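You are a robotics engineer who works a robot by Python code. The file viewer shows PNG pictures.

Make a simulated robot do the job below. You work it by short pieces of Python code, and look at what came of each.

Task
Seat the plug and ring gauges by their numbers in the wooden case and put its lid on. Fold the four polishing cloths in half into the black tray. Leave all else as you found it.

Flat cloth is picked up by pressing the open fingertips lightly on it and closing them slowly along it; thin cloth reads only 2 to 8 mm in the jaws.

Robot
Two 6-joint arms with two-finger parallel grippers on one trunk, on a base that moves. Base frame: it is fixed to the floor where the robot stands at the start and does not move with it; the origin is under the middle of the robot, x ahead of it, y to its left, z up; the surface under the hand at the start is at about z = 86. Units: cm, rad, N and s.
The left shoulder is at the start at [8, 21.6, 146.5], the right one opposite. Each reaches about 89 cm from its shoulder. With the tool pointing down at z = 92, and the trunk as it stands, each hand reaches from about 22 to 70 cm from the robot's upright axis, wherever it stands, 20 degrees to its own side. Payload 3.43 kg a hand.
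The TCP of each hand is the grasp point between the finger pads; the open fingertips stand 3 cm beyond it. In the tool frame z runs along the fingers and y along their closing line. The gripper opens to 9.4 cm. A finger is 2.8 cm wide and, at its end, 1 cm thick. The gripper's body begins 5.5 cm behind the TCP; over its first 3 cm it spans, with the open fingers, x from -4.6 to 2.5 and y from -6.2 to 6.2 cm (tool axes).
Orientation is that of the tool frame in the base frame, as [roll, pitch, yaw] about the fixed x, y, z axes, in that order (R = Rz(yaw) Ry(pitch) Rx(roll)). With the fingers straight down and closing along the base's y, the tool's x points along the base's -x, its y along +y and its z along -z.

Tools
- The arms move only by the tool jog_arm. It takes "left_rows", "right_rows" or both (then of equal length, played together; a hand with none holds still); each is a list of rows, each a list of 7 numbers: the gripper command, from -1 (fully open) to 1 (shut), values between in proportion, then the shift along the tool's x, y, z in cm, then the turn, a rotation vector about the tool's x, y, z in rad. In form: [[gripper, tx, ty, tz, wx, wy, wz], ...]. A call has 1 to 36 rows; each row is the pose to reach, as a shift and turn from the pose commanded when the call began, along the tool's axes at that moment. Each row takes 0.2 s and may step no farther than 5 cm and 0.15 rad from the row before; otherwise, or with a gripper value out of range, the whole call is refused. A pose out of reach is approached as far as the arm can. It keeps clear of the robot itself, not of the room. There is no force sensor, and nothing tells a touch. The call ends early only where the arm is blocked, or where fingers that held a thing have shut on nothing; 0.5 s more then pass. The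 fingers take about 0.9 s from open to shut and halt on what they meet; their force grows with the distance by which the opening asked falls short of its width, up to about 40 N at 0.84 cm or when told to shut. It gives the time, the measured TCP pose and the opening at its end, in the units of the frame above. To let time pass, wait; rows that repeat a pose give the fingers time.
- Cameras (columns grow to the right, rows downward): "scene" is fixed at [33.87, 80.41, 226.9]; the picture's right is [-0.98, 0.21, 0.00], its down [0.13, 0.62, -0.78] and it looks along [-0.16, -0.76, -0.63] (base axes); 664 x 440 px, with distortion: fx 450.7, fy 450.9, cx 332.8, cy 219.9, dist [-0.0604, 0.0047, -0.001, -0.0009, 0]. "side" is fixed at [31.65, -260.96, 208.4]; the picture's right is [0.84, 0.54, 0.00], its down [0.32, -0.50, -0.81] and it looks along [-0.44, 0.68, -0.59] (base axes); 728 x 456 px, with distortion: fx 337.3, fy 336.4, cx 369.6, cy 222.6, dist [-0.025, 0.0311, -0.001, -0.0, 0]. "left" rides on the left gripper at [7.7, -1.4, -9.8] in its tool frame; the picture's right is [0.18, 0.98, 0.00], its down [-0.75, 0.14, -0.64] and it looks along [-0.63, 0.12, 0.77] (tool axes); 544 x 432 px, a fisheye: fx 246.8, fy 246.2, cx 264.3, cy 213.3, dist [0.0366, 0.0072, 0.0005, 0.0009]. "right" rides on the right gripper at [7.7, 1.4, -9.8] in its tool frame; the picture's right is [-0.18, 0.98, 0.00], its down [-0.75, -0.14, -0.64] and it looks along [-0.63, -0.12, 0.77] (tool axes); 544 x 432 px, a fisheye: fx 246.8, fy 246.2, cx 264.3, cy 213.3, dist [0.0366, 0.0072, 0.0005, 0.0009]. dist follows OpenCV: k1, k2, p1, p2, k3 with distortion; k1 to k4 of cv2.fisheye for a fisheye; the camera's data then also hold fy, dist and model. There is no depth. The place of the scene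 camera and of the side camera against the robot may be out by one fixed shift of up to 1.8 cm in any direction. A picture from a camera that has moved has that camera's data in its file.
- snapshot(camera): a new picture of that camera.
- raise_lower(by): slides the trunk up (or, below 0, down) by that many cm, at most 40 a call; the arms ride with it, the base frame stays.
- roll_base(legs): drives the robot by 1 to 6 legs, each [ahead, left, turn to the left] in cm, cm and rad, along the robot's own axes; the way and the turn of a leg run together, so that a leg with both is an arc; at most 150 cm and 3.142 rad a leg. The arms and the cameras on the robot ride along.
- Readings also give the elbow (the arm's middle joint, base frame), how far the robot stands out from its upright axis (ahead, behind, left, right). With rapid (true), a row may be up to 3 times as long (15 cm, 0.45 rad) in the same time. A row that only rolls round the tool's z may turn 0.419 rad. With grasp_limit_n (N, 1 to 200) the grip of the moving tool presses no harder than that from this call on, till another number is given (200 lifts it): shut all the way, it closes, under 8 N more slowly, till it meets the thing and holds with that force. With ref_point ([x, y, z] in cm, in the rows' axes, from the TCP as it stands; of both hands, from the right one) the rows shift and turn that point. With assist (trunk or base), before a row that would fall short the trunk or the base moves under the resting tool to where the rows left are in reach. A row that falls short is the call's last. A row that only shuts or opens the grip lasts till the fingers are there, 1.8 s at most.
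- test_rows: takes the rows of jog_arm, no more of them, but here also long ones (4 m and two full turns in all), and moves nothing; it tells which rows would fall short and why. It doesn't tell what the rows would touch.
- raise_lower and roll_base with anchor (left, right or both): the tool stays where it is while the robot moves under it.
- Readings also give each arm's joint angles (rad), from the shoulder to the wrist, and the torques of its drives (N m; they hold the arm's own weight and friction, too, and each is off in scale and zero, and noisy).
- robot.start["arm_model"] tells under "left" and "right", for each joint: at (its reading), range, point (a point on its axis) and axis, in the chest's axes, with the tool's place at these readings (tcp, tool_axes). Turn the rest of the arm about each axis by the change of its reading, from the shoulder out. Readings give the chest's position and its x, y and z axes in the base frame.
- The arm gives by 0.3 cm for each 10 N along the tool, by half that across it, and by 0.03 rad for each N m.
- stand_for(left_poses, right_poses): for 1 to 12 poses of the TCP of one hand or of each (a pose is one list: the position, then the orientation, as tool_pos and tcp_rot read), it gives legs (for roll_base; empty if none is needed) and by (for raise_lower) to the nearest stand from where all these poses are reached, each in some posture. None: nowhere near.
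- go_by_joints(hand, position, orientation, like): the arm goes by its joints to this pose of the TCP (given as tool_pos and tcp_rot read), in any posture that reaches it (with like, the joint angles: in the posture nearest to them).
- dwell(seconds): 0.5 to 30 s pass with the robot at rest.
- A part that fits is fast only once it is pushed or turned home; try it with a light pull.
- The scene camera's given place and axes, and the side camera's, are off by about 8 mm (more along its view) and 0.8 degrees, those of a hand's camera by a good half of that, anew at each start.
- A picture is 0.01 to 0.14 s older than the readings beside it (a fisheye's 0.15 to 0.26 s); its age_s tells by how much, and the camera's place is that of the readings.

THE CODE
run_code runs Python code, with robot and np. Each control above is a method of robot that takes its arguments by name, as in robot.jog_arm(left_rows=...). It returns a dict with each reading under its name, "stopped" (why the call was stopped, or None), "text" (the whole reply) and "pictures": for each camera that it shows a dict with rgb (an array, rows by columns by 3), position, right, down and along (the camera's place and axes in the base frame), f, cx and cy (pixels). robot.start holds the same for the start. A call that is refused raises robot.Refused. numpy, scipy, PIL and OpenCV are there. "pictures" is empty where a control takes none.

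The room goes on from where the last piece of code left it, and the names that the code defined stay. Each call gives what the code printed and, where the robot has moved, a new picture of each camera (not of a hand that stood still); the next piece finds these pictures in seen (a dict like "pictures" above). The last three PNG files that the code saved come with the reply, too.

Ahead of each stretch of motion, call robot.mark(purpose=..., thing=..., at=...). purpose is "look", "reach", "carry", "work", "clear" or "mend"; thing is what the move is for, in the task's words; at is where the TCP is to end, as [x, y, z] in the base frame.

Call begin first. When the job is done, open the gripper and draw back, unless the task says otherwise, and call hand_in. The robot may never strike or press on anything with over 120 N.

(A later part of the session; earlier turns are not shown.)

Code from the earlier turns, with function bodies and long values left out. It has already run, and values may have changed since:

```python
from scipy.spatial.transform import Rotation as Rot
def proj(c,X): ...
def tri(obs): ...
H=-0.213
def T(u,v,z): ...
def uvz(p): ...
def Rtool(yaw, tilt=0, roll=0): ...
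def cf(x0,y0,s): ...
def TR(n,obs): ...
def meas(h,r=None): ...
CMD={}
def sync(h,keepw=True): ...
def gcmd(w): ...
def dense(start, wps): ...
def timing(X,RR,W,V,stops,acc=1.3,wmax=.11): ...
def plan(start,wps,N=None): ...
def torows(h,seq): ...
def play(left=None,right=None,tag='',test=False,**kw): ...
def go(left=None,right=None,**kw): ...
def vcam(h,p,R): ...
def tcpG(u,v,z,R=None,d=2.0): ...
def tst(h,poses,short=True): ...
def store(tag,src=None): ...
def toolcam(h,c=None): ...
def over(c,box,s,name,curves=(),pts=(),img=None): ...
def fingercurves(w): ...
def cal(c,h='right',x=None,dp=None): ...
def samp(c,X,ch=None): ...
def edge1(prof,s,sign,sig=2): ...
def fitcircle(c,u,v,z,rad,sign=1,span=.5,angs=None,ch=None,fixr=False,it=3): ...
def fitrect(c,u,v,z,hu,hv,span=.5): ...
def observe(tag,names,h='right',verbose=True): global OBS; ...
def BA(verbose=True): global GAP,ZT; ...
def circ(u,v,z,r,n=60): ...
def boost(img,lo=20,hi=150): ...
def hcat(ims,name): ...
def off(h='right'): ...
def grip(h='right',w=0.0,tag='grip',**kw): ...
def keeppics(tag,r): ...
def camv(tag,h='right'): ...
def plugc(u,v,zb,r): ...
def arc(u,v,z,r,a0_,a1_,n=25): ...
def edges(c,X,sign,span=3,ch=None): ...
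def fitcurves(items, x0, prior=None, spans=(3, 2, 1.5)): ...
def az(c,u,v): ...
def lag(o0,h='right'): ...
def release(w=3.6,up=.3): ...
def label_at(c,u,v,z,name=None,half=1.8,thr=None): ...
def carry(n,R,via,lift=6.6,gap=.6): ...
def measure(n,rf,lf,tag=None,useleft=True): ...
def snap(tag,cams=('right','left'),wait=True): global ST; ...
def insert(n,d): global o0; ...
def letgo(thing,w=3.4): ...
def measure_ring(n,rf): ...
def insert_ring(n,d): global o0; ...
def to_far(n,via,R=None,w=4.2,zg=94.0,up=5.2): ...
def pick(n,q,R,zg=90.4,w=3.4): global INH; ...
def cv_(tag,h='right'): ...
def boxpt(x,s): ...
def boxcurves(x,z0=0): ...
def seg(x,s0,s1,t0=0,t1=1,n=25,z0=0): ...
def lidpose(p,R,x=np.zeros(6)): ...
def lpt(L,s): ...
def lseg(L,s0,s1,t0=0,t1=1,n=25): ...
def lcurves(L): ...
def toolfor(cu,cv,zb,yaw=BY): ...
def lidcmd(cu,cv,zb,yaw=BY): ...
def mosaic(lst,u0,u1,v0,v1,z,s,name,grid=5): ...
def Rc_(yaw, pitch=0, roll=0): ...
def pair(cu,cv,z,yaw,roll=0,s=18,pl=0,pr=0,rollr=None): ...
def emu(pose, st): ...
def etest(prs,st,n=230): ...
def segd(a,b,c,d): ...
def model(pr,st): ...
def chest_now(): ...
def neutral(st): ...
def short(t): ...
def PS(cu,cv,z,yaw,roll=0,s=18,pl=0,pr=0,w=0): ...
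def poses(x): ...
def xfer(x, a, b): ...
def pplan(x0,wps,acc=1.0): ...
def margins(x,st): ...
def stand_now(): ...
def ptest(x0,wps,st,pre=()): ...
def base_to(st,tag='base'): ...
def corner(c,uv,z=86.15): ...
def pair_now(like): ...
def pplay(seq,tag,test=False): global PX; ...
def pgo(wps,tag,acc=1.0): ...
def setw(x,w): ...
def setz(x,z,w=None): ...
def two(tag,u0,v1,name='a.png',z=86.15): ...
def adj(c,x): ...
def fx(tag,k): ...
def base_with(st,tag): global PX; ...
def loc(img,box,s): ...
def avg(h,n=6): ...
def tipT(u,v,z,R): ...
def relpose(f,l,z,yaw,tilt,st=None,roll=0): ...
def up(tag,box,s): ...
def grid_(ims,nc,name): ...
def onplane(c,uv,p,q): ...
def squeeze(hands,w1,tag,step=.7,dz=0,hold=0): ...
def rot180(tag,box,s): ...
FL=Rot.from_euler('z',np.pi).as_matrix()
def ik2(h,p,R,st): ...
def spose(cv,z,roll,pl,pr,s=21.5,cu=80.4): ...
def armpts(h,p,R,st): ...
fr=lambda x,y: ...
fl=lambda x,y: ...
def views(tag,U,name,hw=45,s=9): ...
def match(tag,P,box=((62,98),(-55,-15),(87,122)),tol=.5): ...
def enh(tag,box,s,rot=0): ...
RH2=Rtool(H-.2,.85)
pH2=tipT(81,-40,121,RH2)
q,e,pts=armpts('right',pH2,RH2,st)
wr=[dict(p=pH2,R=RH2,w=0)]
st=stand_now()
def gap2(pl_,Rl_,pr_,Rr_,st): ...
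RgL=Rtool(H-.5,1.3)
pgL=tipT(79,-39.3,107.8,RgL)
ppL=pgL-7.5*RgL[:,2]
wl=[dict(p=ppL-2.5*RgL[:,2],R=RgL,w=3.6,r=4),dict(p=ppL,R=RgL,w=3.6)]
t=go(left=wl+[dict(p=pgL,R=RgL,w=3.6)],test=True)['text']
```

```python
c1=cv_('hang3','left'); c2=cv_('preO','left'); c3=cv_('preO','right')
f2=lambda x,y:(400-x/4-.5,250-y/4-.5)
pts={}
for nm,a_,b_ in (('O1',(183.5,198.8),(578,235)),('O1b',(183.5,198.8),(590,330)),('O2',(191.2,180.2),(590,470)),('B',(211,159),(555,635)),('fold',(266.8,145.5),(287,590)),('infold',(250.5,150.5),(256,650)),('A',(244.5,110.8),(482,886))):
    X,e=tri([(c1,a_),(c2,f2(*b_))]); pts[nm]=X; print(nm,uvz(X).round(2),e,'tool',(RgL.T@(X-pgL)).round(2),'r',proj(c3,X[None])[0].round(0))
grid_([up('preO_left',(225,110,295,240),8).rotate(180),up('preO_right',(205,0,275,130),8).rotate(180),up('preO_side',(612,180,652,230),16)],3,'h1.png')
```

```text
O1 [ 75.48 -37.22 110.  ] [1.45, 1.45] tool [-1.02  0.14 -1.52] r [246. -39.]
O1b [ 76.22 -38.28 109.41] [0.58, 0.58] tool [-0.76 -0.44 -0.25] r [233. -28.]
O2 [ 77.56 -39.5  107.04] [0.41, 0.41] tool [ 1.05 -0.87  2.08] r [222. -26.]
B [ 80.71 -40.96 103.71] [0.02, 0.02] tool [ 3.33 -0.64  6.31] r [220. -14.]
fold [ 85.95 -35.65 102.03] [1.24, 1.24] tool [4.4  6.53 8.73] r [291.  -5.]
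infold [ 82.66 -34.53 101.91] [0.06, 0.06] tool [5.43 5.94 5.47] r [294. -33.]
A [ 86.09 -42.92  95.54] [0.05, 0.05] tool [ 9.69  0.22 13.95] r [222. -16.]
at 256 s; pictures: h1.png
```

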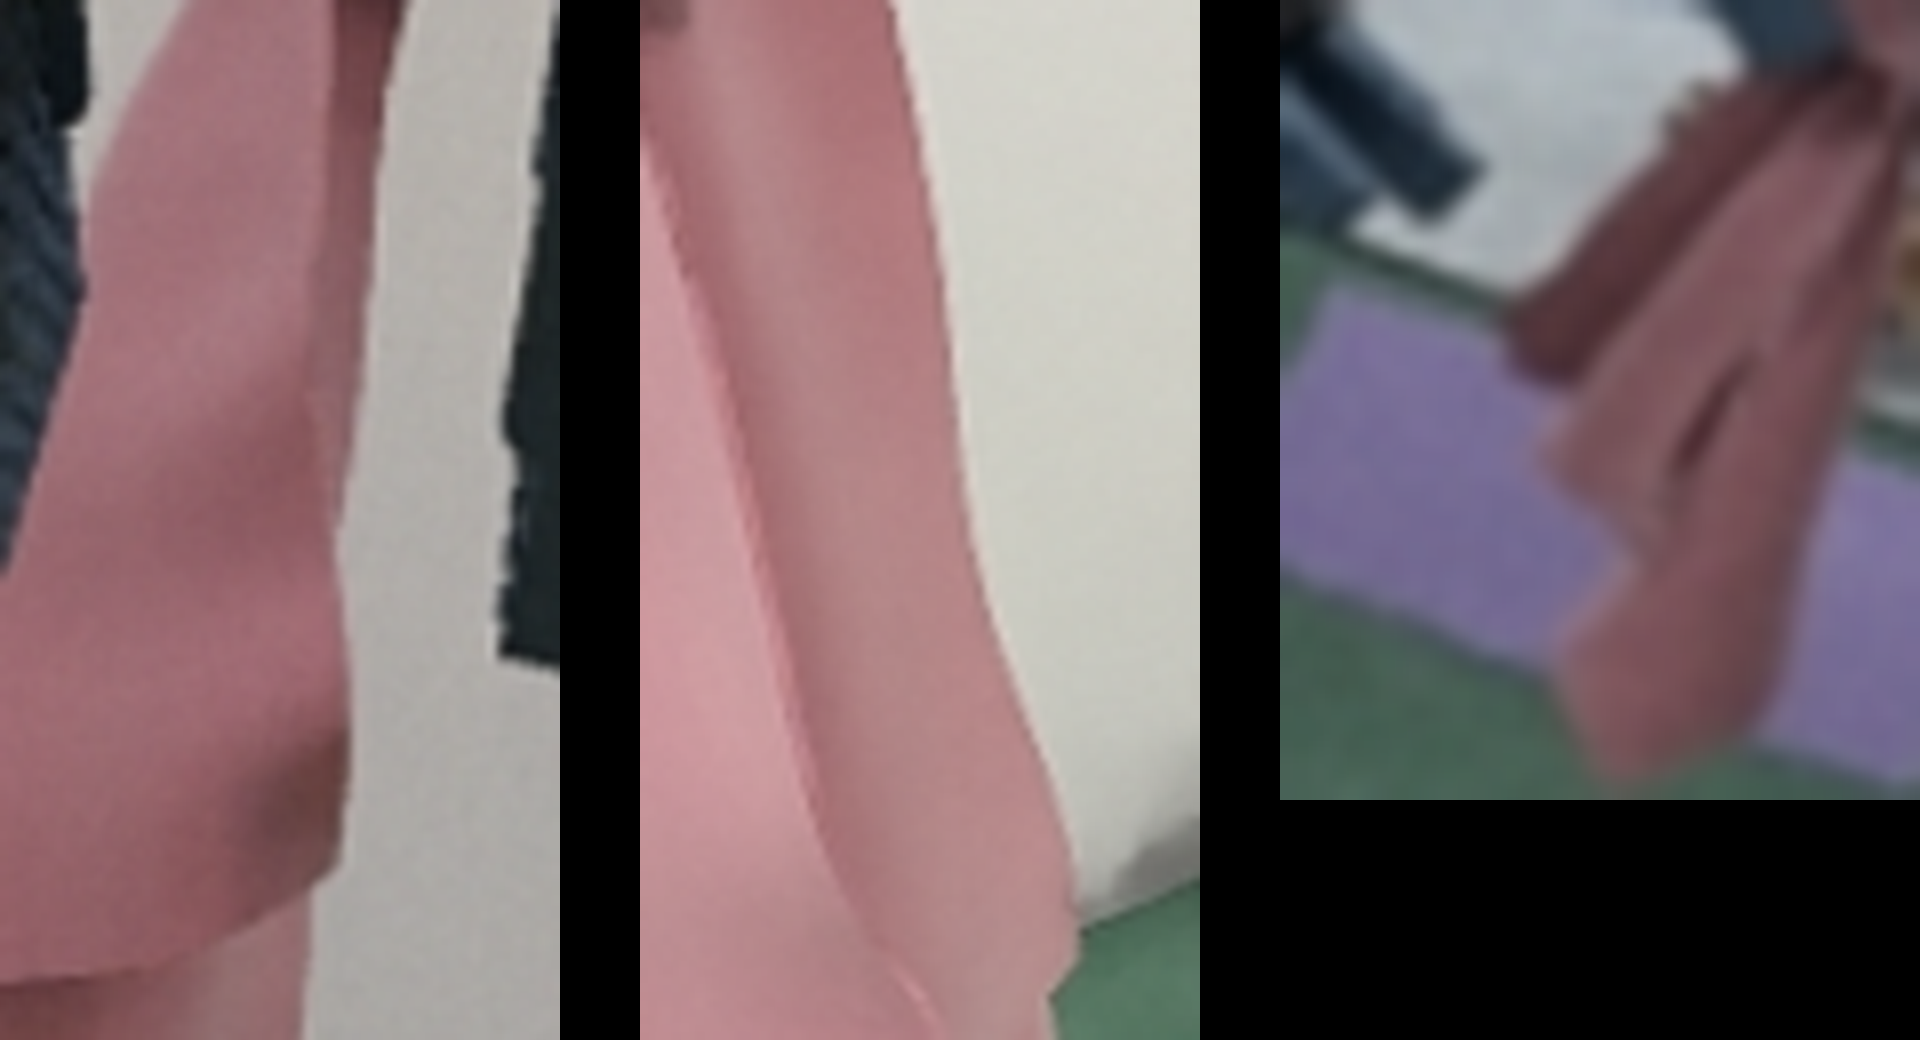

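```python
for yw in (-.3,-.15,0):
    R_=Rtool(H+yw,1.35); p_=T(77.0,-39.0,108.2)-.6*R_[:,2]
    print(yw,gap2(p_,R_,pH2,RH2,st),go(left=[dict(p=p_-5*R_[:,2],R=R_,w=3.8,r=3),dict(p=p_,R=R_,w=3.8)],test=True)['text'][:200])
c=cv_('preO','side') if False else fx('preO','side')
for nm,px in (('O1',(625.5,200)),('O2',(627.5,203.3))):
    for k,(cc,q) in enumerate(((c1,(183.5,198.8) if nm=='O1' else (191.2,180.2)),)):
        X,e=tri([(c,px),(cc,q),(fx('hang3','scene'),(183.7,253.8) if nm=='O1' else (182.6,260.5))]); print(nm,uvz(X).round(1),e,proj(c2,X[None])[0].round(0))
```

```text
-0.3 (np.float64(10.8), 0.0, 0.0, array([ 33., -16., 101.]), array([ 49., -44., 109.])) every row is in reach
-0.15 (np.float64(8.1), 0.0, 0.0, array([ 34., -17., 101.]), array([ 49., -44., 109.])) left hand would fall short: row 4, 5, 6, 7 (row 4: the arm would meet the other arm; short by 0.5 cm and 0.052 rad; the last pose is in reach with the trunk moved by 5.0 cm; with assist the robot look
0 (np.float64(5.9), 0.0, 0.0, array([ 34., -19., 102.]), array([ 49., -44., 109.])) left hand would fall short: row 5, 6, 7, 8, 9 (row 5: the arm would meet the other arm; short by 1.1 cm and 0.122 rad; the last pose is in reach with the trunk moved by 10.0 cm; with assist the robot 
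O1 [ 76.7 -39.1 108.8] [0.17, 0.21, 0.1] [248. 150.]
O2 [ 77.6 -38.  106.4] [0.68, 0.56, 0.24] [270. 123.]
at 256 s; pictures: scene, side
```

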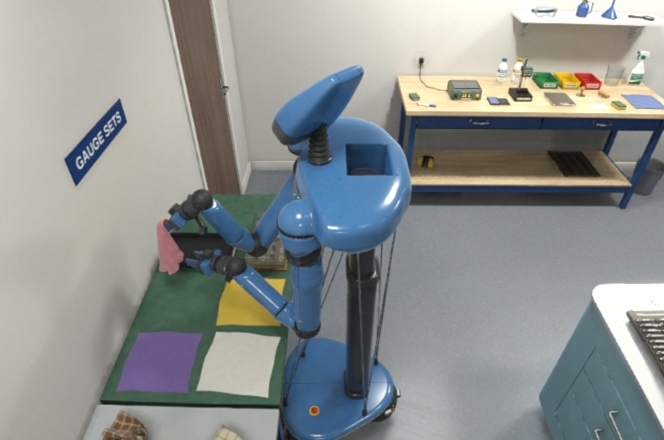

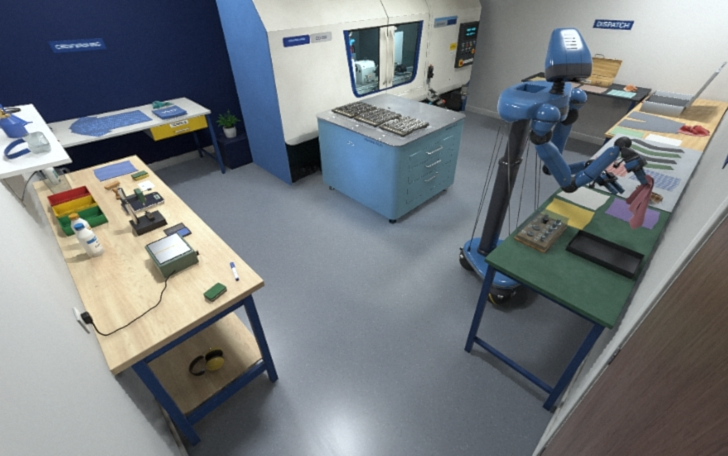

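```python
RgL=Rtool(H-.35,1.35); pgL=T(77.0,-39.0,108.0)-.5*RgL[:,2]
robot.mark(purpose='mend',thing='pink polishing cloth',at=list(map(float,pgL)))
go(left=[dict(p=pgL-4.5*RgL[:,2],R=RgL,w=3.9,r=3),dict(p=pgL,R=RgL,w=3.9,v=2)],tag='atO')
snap('atO',('right','left','scene','side'))
grid_([up('atO_left',(150,30,400,280),4).rotate(180),up('atO_side',(600,170,660,232),16)],2,'h1.png')
```

```text
atO left at [ 76.49 -38.8  108.15] meas-cmd [-0.05  0.04  0.04] rot [ 0.002 -0.003  0.003] w 3.91 rows 6 t 257.9 zc 136.98
at 259 s; pictures: scene, left, side, h1.png
```

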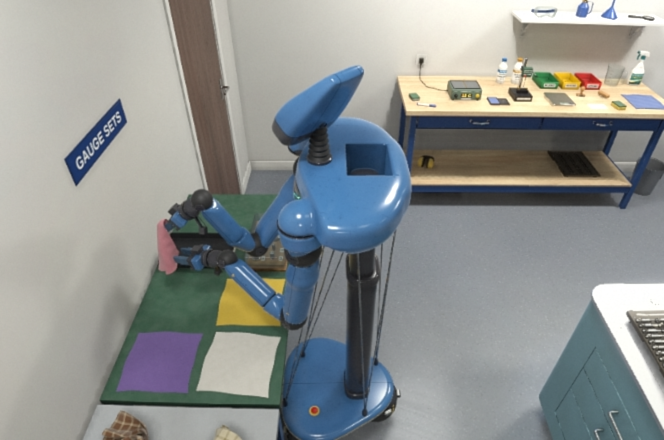

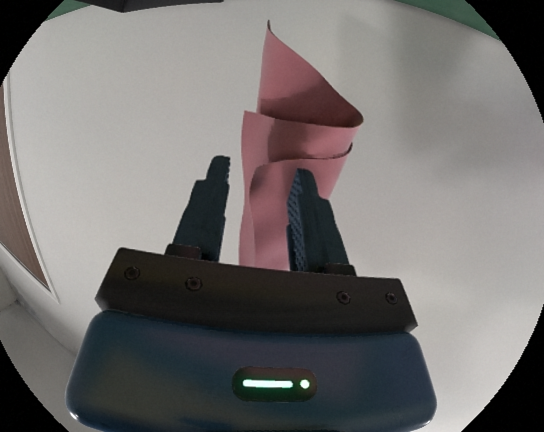

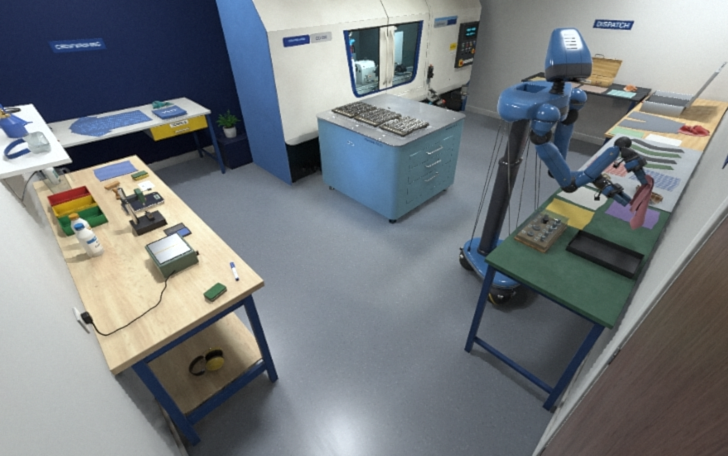

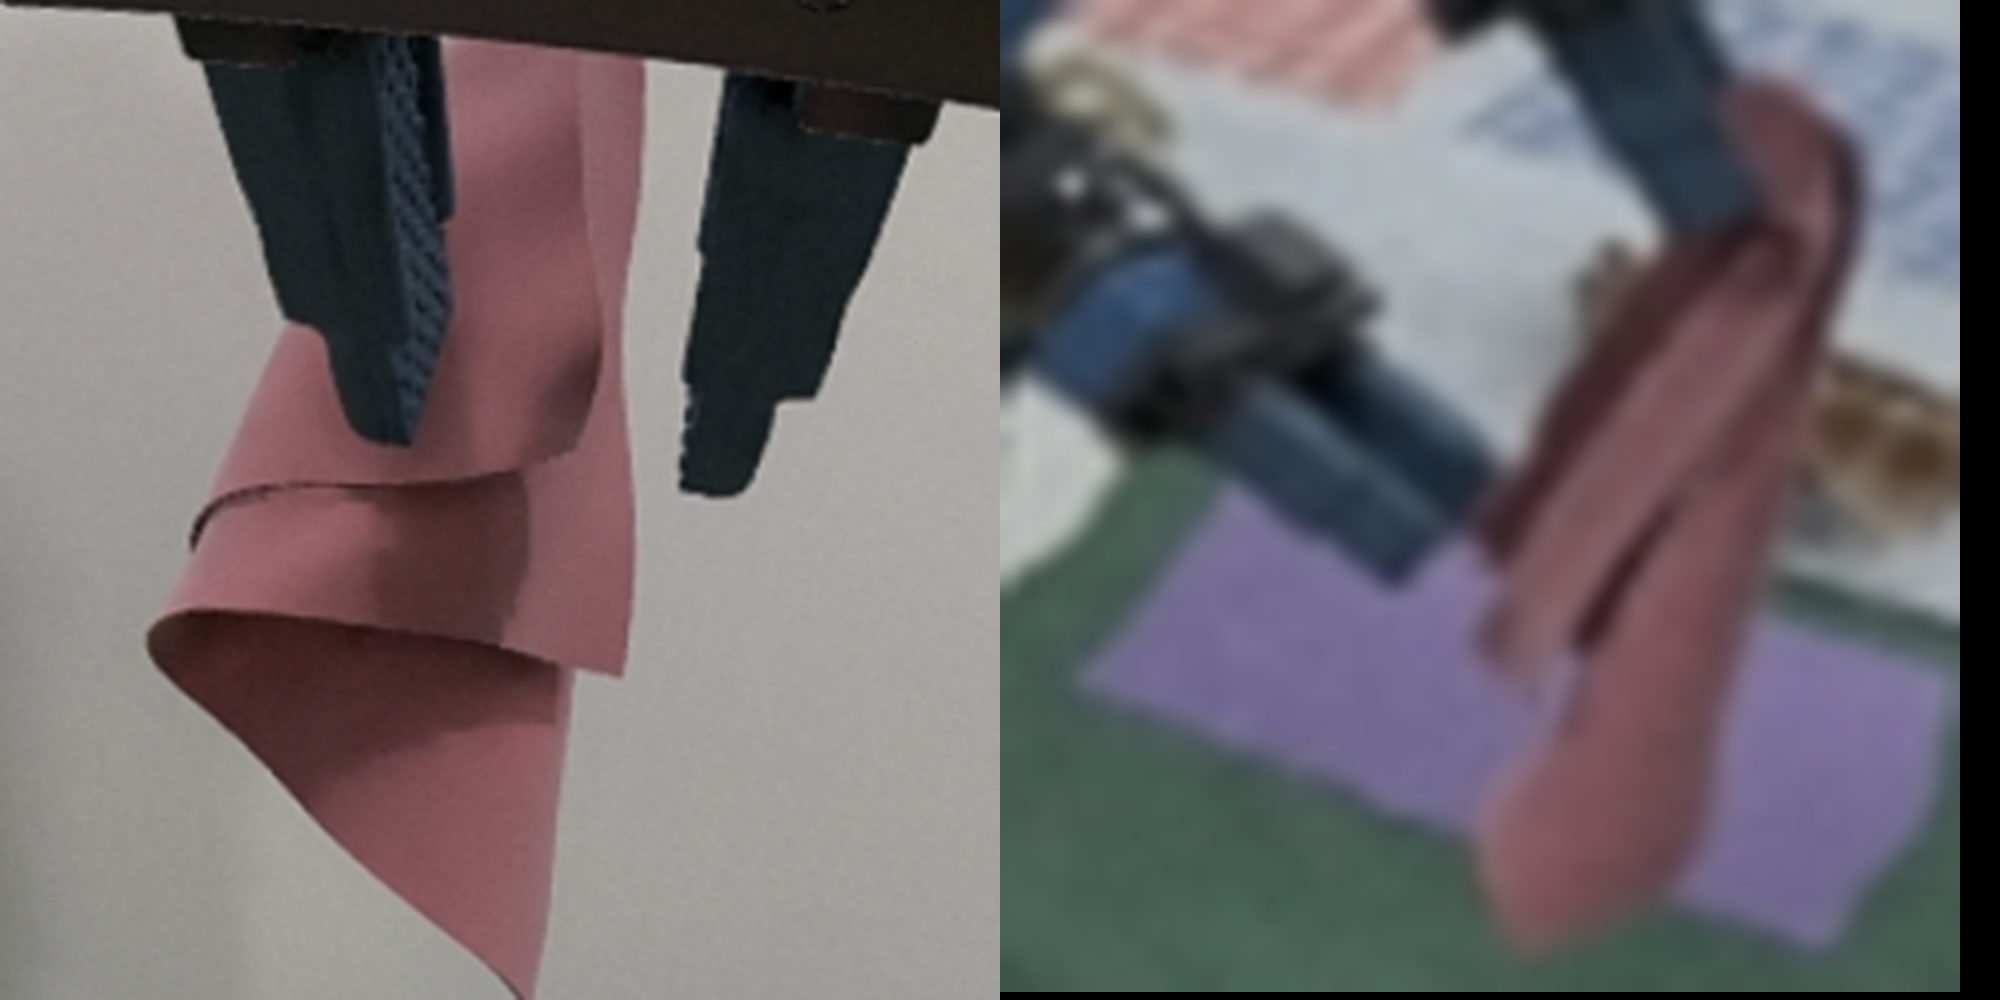

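```python
RH3=RH2@Rot.from_euler('z',.7).as_matrix(); pH3=pH2.copy()
ppL=pgL-5.5*RgL[:,2]+T(0,2,0)
robot.mark(purpose='mend',thing='pink polishing cloth',at=list(map(float,ppL)))
go(left=[dict(p=ppL,R=RgL,w=3.9)],right=[dict(p=pH3,R=RH3,w=0)],tag='turnR2')
ST=robot.dwell(seconds=.7)
snap('preO2',('right','left','scene','side'))
grid_([up('preO2_left',(150,0,400,250),4).rotate(180),up('preO2_side',(600,170,660,232),16)],2,'h1.png')
grid_([up('preO2_scene',(145,215,205,277),16),up('preO2_right',(100,0,350,250),4).rotate(180)],2,'h2.png')
```

```text
turnR2 left at [ 71.49 -34.9  109.32] meas-cmd [-0.01  0.1   0.01] rot [ 0.002 -0.002  0.001] w 3.91 rows 9 t 260.8 zc 136.98
turnR2 right at [ 78.76 -39.45 122.98] meas-cmd [-0.03  0.1   0.  ] rot [-0.001 -0.004  0.002] w 0.67 rows 9 t 260.8 zc 136.98
at 263 s; pictures: scene, right, left, side, h1.png, h2.png
```

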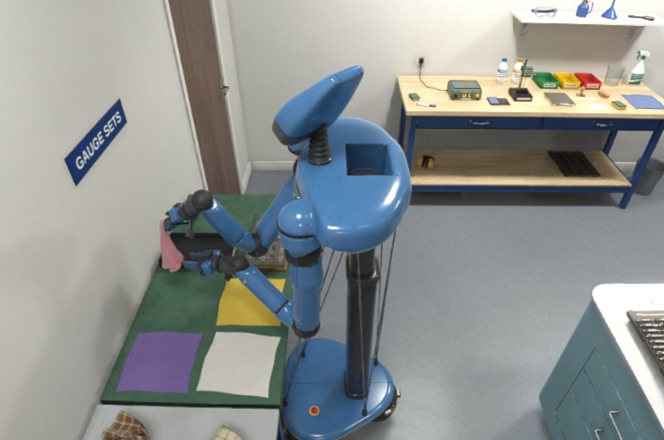

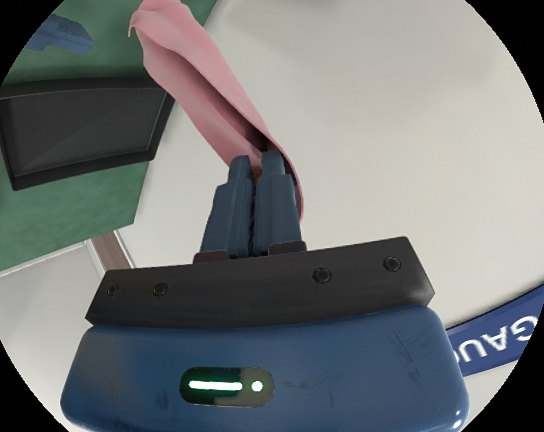

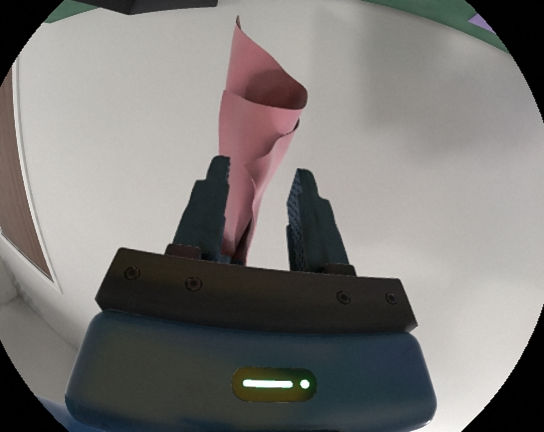

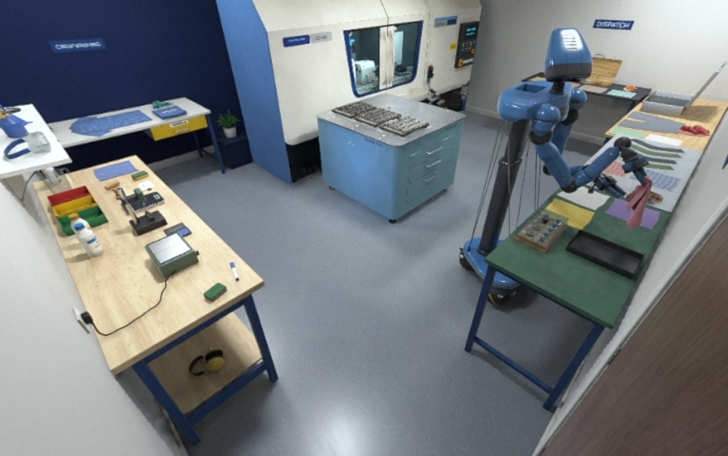

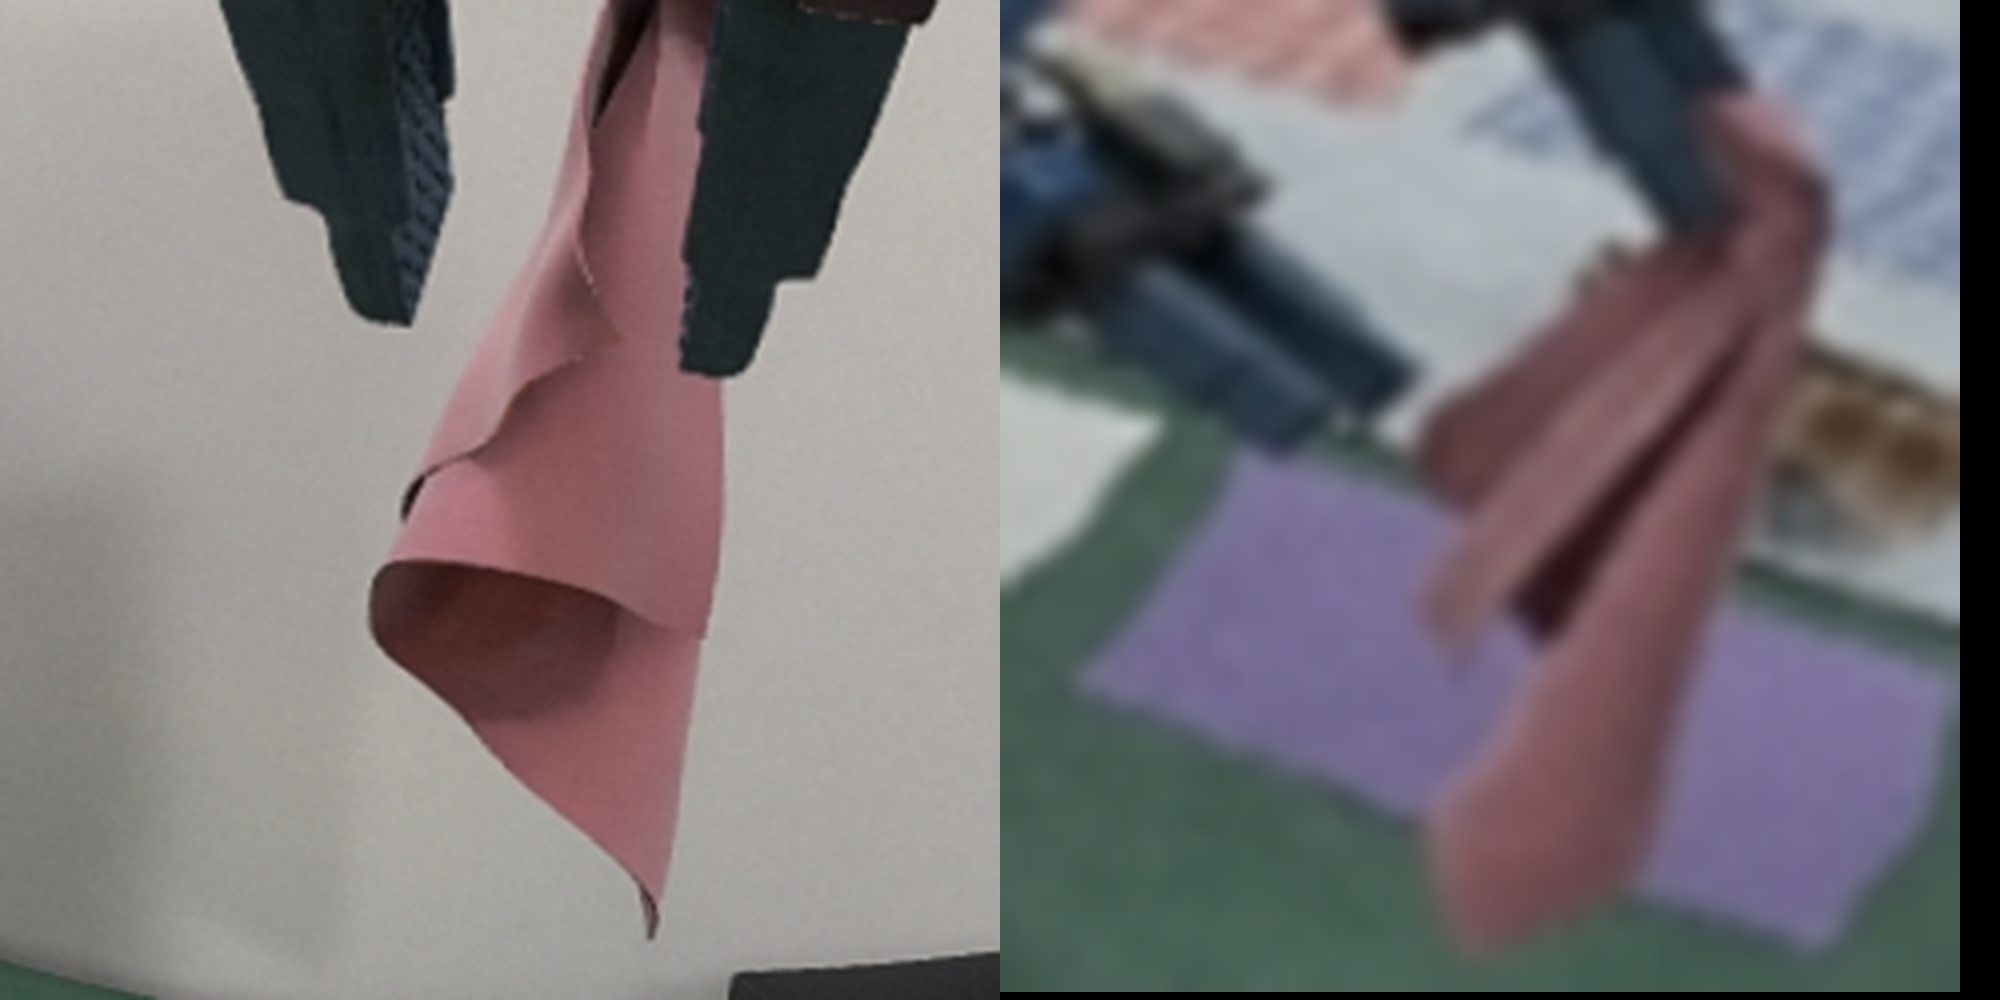

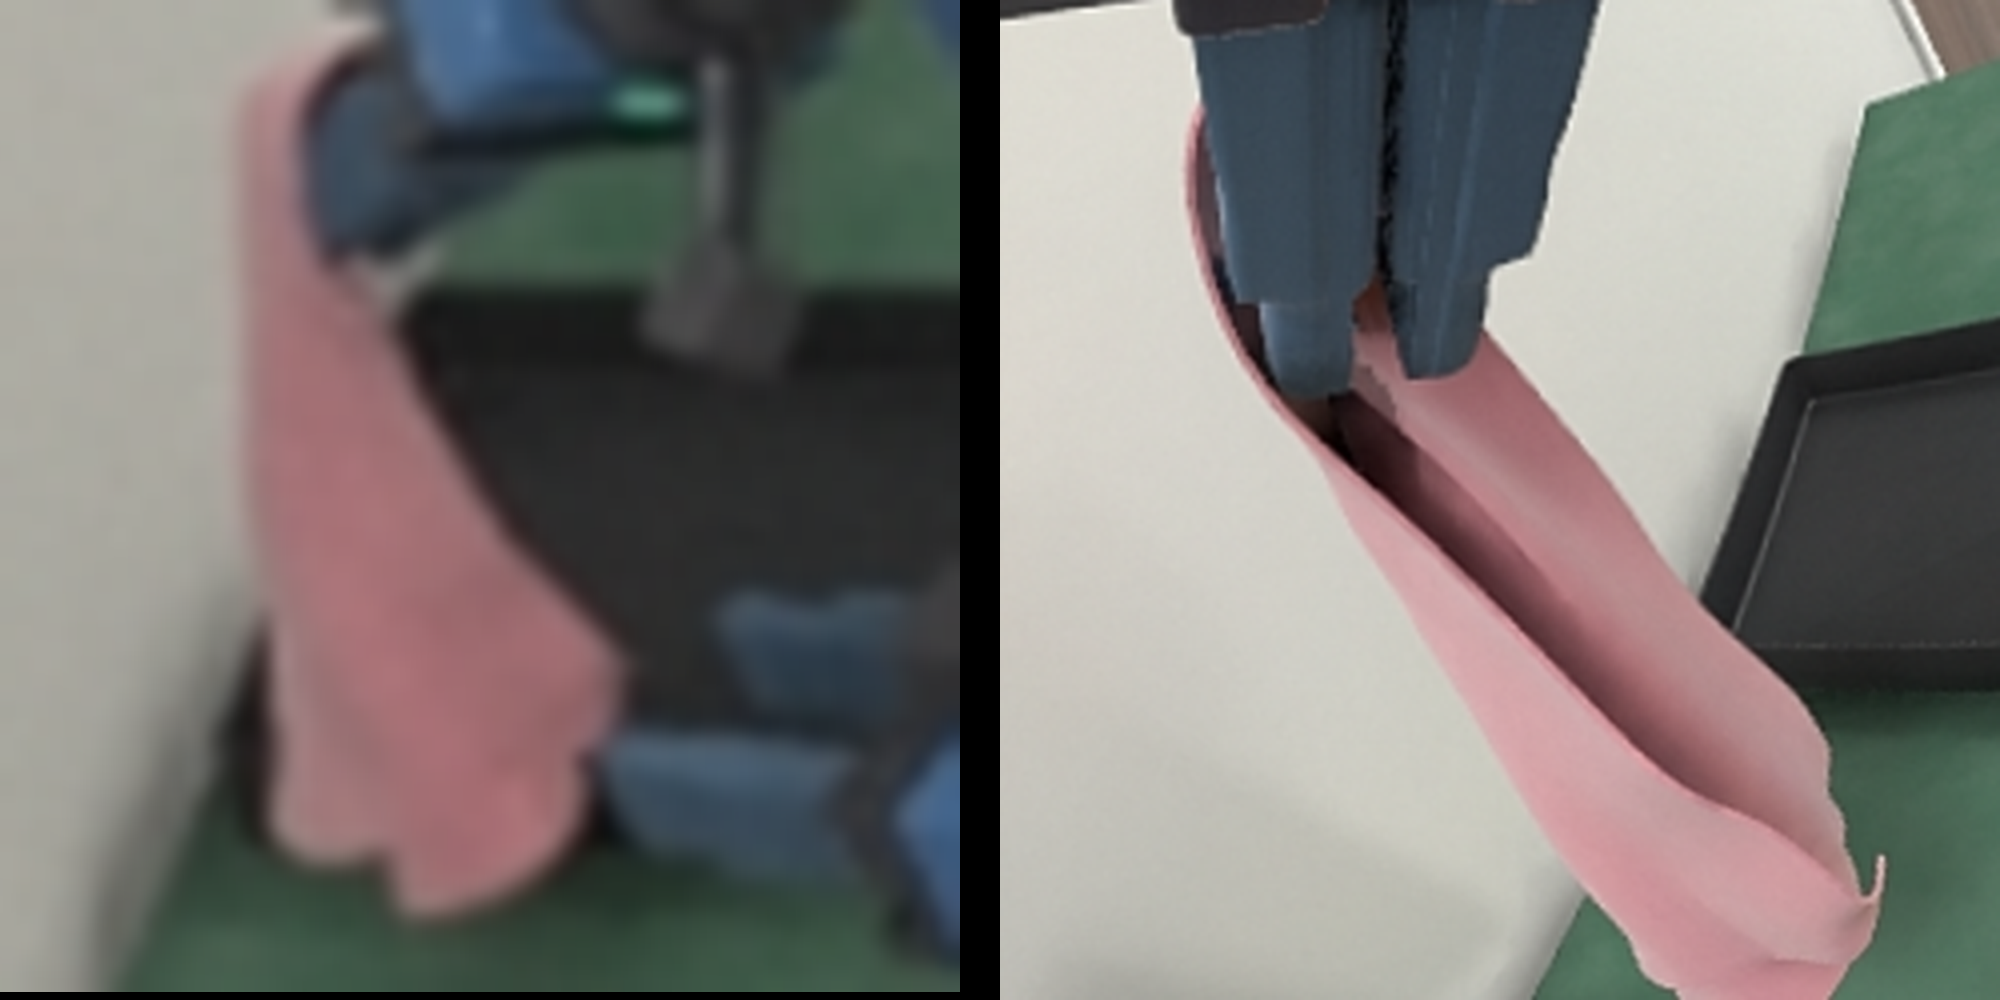

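```python
C={'r':cv_('preO2','right'),'l':cv_('preO2','left'),'sc':fx('preO2','scene'),'si':fx('preO2','side')}
g_r=lambda x,y:(350-(x-1000)/4-.5,250-y/4-.5); g_l=lambda x,y:(400-x/4-.5,250-y/4-.5)
p0,R0,_=CMD['left']
for nm,a_,b_ in (('tip',(1881,858),(622,340)),('O1',(1868,905),(580,245)),('O1',(1868,905),(590,280)),('e',(1700,795),(590,170)),('e2',(1700,795),(586,110)),('O2',(1835,965),(525,385)),('O2b',(1865,945),(560,365)),('B',(1828,770),(705,638))):
    X,e=tri([(C['r'],g_r(*a_)),(C['l'],g_l(*b_))]); print(nm,uvz(X).round(2),e,'tool',(R0.T@(X-p0)).round(2),'sc',((proj(C['sc'],X[None])[0]+.5-[145,215])*16).round(0),'si',((proj(C['si'],X[None])[0]+.5-[600,170])*16+[1000,0]).round(0))
```

```text
tip [ 76.63 -37.92 108.51] [0.03, 0.03] tool [-0.49 -0.99  5.86] sc [622. 668.] si [1421.  477.]
O1 [ 76.07 -36.64 109.86] [0.07, 0.07] tool [-1.59  0.02  4.62] sc [619. 664.] si [1431.  424.]
O1 [ 76.26 -36.9  109.31] [0.15, 0.15] tool [-1.12 -0.15  5.  ] sc [619. 673.] si [1428.  442.]
e [ 78.24 -37.16 112.43] [0.08, 0.08] tool [-4.59  0.27  6.22] sc [512. 569.] si [1535.  389.]
e2 [ 77.61 -36.71 113.44] [0.05, 0.05] tool [-5.41  0.48  5.27] sc [523. 550.] si [1532.  352.]
O2 [ 77.26 -36.31 107.39] [0.17, 0.17] tool [0.59 0.74 6.14] sc [589. 748.] si [1440.  493.]
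O2b [ 76.69 -36.7  107.75] [0.2, 0.2] tool [0.33 0.18 5.66] sc [613. 726.] si [1422.  483.]
B [ 80.57 -42.11 103.43] [0.22, 0.22] tool [ 3.34 -3.58 11.98] sc [554. 699.] si [1451.  692.]
at 263 s; pictures: none, as the robot has not moved
```

```python
pgL=p0+R0@np.array([-1.1,0.05,4.1])
robot.mark(purpose='mend',thing='pink polishing cloth',at=list(map(float,pgL)))
seq=plan(CMD['left'],[dict(p=pgL,R=R0,w=3.4,v=2)])
play(left=seq+[[pgL,R0,0]],tag='gO')
snap('gO',('right','left','scene','side'))
grid_([up('gO_left',(150,30,400,280),4).rotate(180),up('gO_right',(50,0,300,250),4).rotate(180)],2,'h1.png')
```

```text
gO left at [ 75.5  -36.3  109.52] meas-cmd [-0.    0.1   0.03] rot [ 0.002 -0.003  0.003] w 0.2 rows 5 t 264.6 zc 136.98
at 266 s; pictures: scene, left, side, h1.png
```

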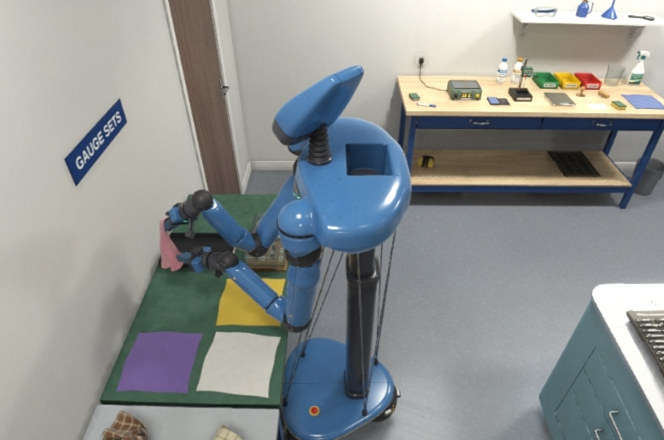

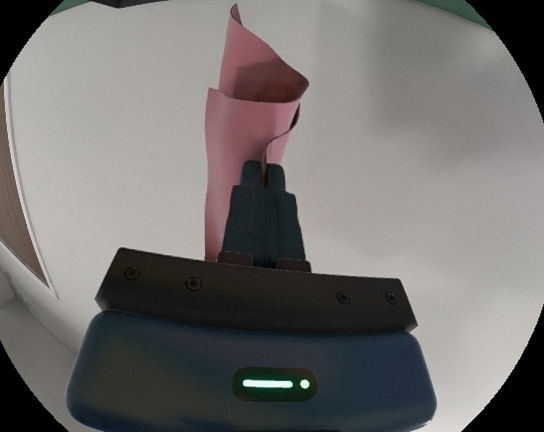

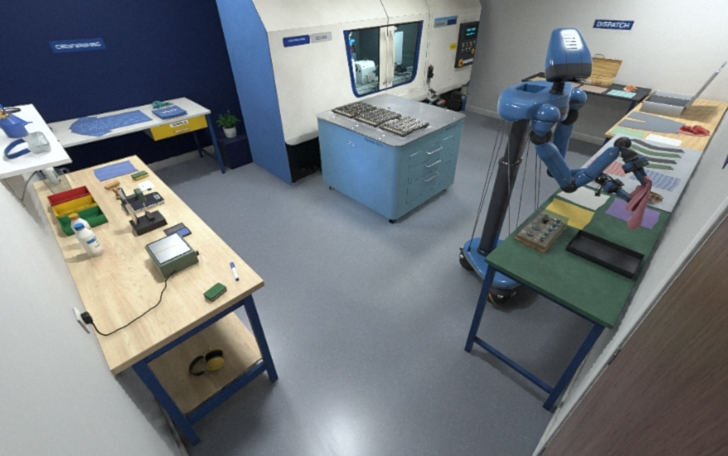

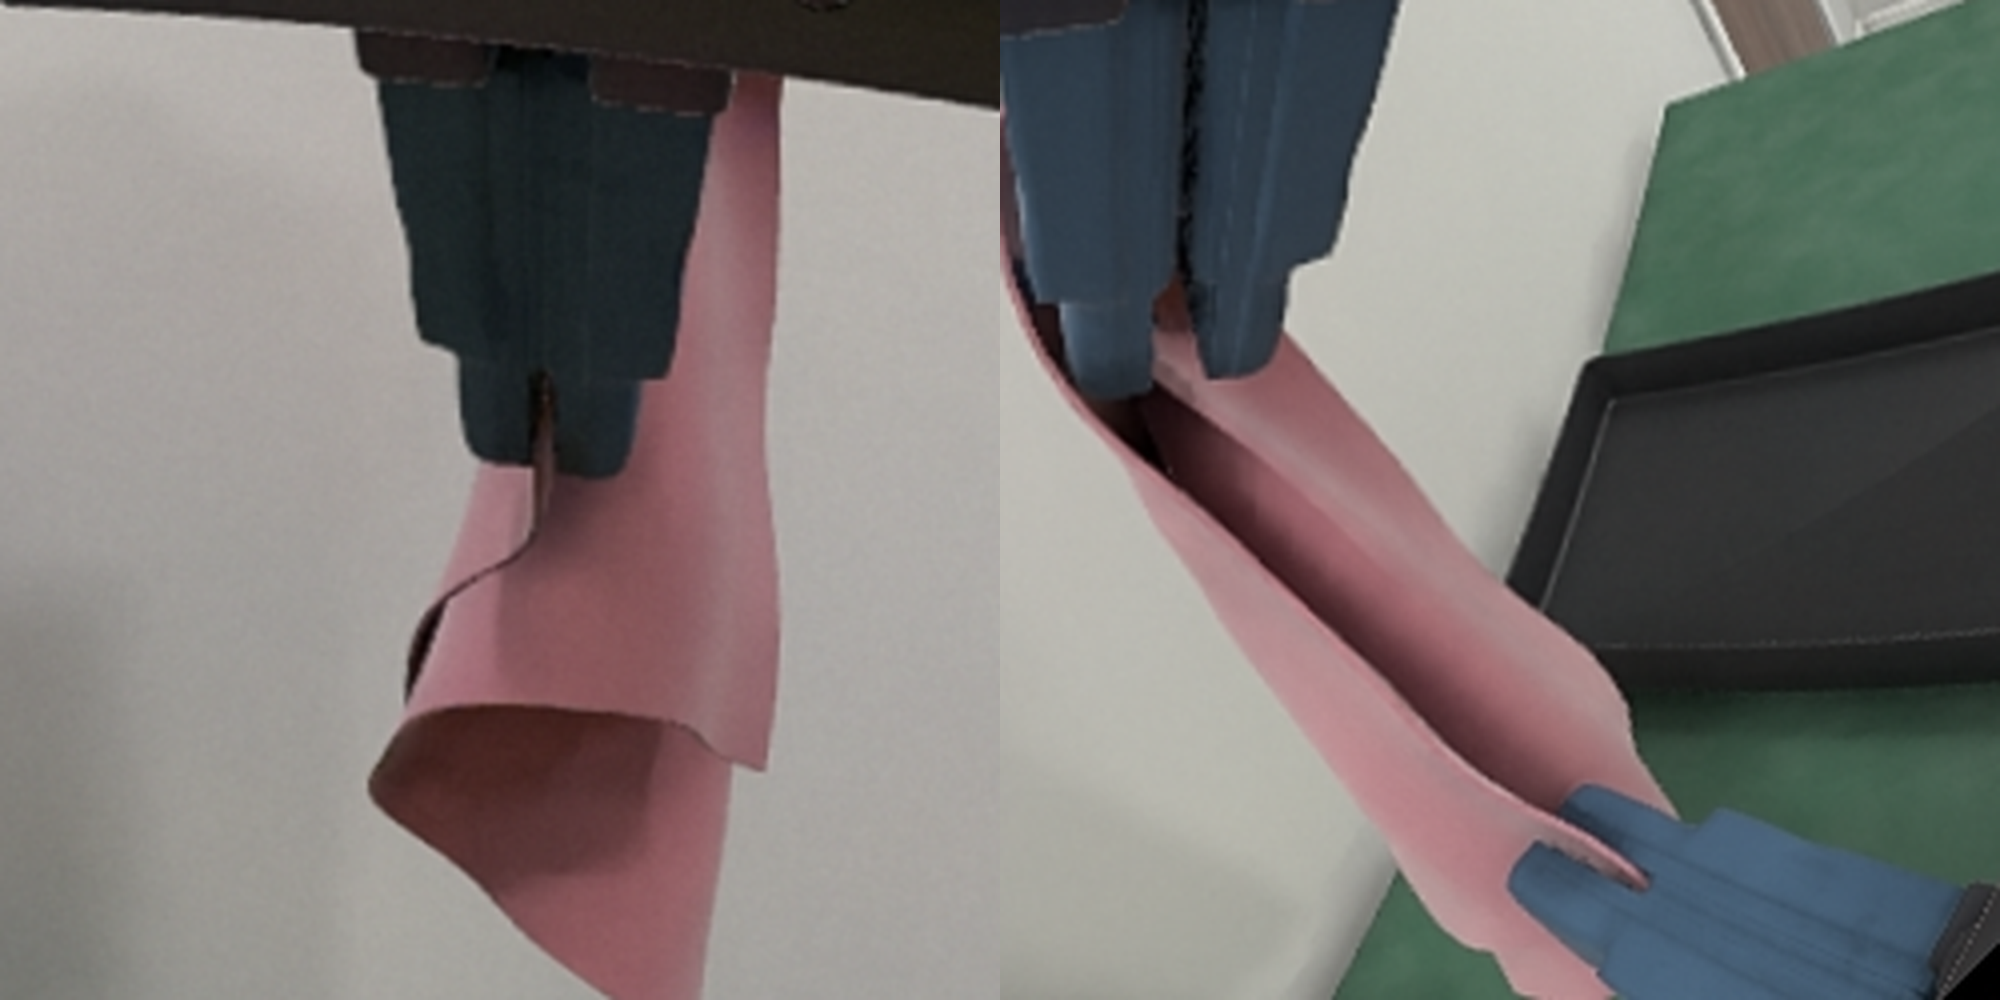

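```python
FLIP=True
def poses(x):
    o=pair(x[0],x[1],x[2],x[3],x[4],x[5],x[6],x[7])
    if FLIP: o['left']=(o['left'][0],o['left'][1]@FL)
    return o
XS=PS(81,-24,116.5,1.0,.55,21.5,.25,.5)
o=poses(XS); st=stand_now()
def mid(Ra,Rb,f): return Rot.from_rotvec(f*Rot.from_matrix(Rb@Ra.T).as_rotvec()).as_matrix()@Ra
pl0,Rl0,_=CMD['left']; pr0,Rr0,_=CMD['right']
wl=[dict(p=T(77,-24,113),R=mid(Rl0,o['left'][1],.5),w=0,r=10),dict(p=o['left'][0],R=o['left'][1],w=0)]
wr=[dict(p=T(76,-37,121.5),R=mid(Rr0,o['right'][1],.5),w=0,r=10),dict(p=o['right'][0],R=o['right'][1],w=0)]
N=max(len(plan(CMD['left'],wl)),len(plan(CMD['right'],wr)))
sl_,sr_=plan(CMD['left'],wl,N),plan(CMD['right'],wr,N)
eL=np.array([-1.4,0,1.8]); eR=np.array([-1.4,0,-.8])
for k in list(range(0,N,3))+[N-1]:
    a=sl_[k][0]+sl_[k][1]@eL; b=sr_[k][0]+sr_[k][1]@eR; d=uvz(a-b); ex=uvz(-sr_[k][1][:,0]); el=uvz(-sl_[k][1][:,0])
    print(k,'len',round(np.linalg.norm(d),1),'dir',round(np.degrees(np.arctan2(d[1],d[0]))),'R exit',round(np.degrees(np.arctan2(ex[1],ex[0]))),'L exit',round(np.degrees(np.arctan2(el[1],el[0]))),gap2(*sl_[k][:2],*sr_[k][:2],st))
print(N,go(left=wl,right=wr,test=True)['text'])
```

```text
0 len 14.2 dir 108 R exit -62 L exit -26 (np.float64(13.6), 0.0, 0.0, array([ 32., -15., 101.]), array([ 49., -44., 109.]))
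3 len 13.9 dir 93 R exit -46 L exit -60 (np.float64(13.6), 0.0, 0.0, array([ 33., -14., 101.]), array([ 48., -45., 108.]))
6 len 13.8 dir 82 R exit -21 L exit -78 (np.float64(13.6), 0.0, 0.0, array([ 36., -14., 102.]), array([ 47., -45., 108.]))
9 len 14.2 dir 74 R exit 6 L exit -88 (np.float64(14.3), 0.0, 0.0, array([ 40., -14., 103.]), array([ 47., -45., 107.]))
12 len 15.2 dir 66 R exit 32 L exit -96 (np.float64(15.8), 0.0, 0.0, array([ 45., -13., 105.]), array([ 46., -45., 107.]))
15 len 17.1 dir 59 R exit 53 L exit -104 (np.float64(18.1), 0.0, 0.0, array([ 49., -13., 108.]), array([ 46., -45., 107.]))
18 len 19.9 dir 54 R exit 69 L exit -113 (np.float64(20.8), 0.0, 0.0, array([ 53., -13., 111.]), array([ 46., -45., 107.]))
20 len 20.7 dir 53 R exit 73 L exit -115 (np.float64(21.6), 0.0, 0.0, array([ 53., -13., 111.]), array([ 46., -45., 107.]))
21 every row is in reach
at 267 s; pictures: scene, side
```

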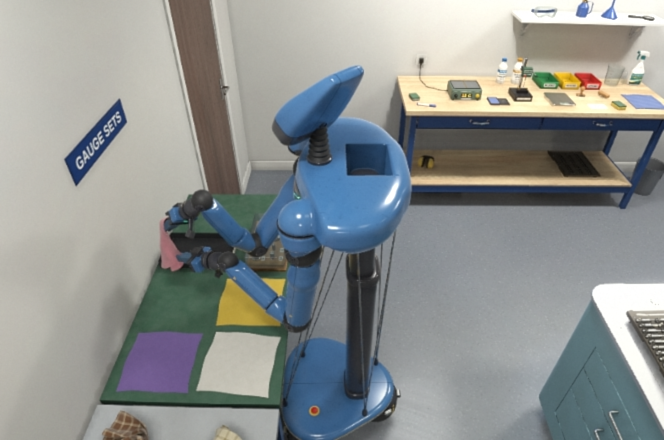

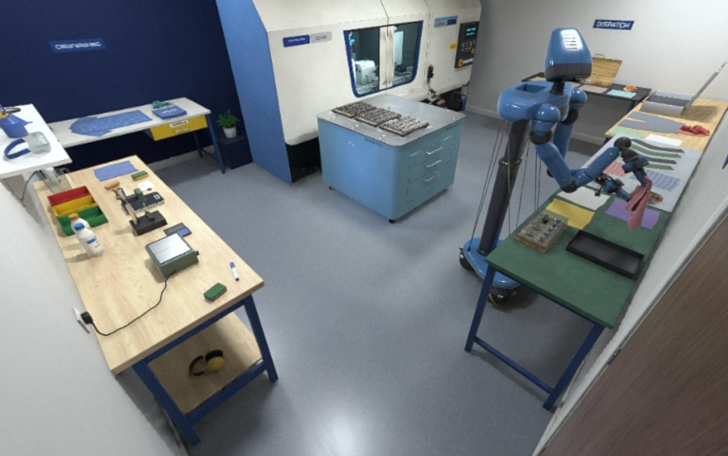

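```python
XS=PS(81,-24,116.5,1.0,.55,19.4,.25,.5); o=poses(XS)
wl[-1].update(p=o['left'][0],R=o['left'][1]); wr[-1].update(p=o['right'][0],R=o['right'][1])
robot.mark(purpose='mend',thing='pink polishing cloth',at=list(map(float,o['right'][0])))
go(left=wl,right=wr,tag='spread'); PX=XS.copy()
snap('spread',('right','left','scene','side'))
views('spread',(81,-24,105),'h2.png')
```

```text
spread left at [ 84.53 -15.6  118.97] meas-cmd [-0.03  0.04 -0.01] rot [0.004 0.001 0.004] w 0.2 rows 21 t 271.4 zc 136.98
spread right at [ 73.84 -32.52 118.71] meas-cmd [ 0.02  0.11 -0.03] rot [-0.002  0.     0.001] w 0.67 rows 21 t 271.4 zc 136.98
scene origin (118, 244) scale 9
side origin (593, 153) scale 9
at 272 s; pictures: scene, right, left, side, h2.png
```

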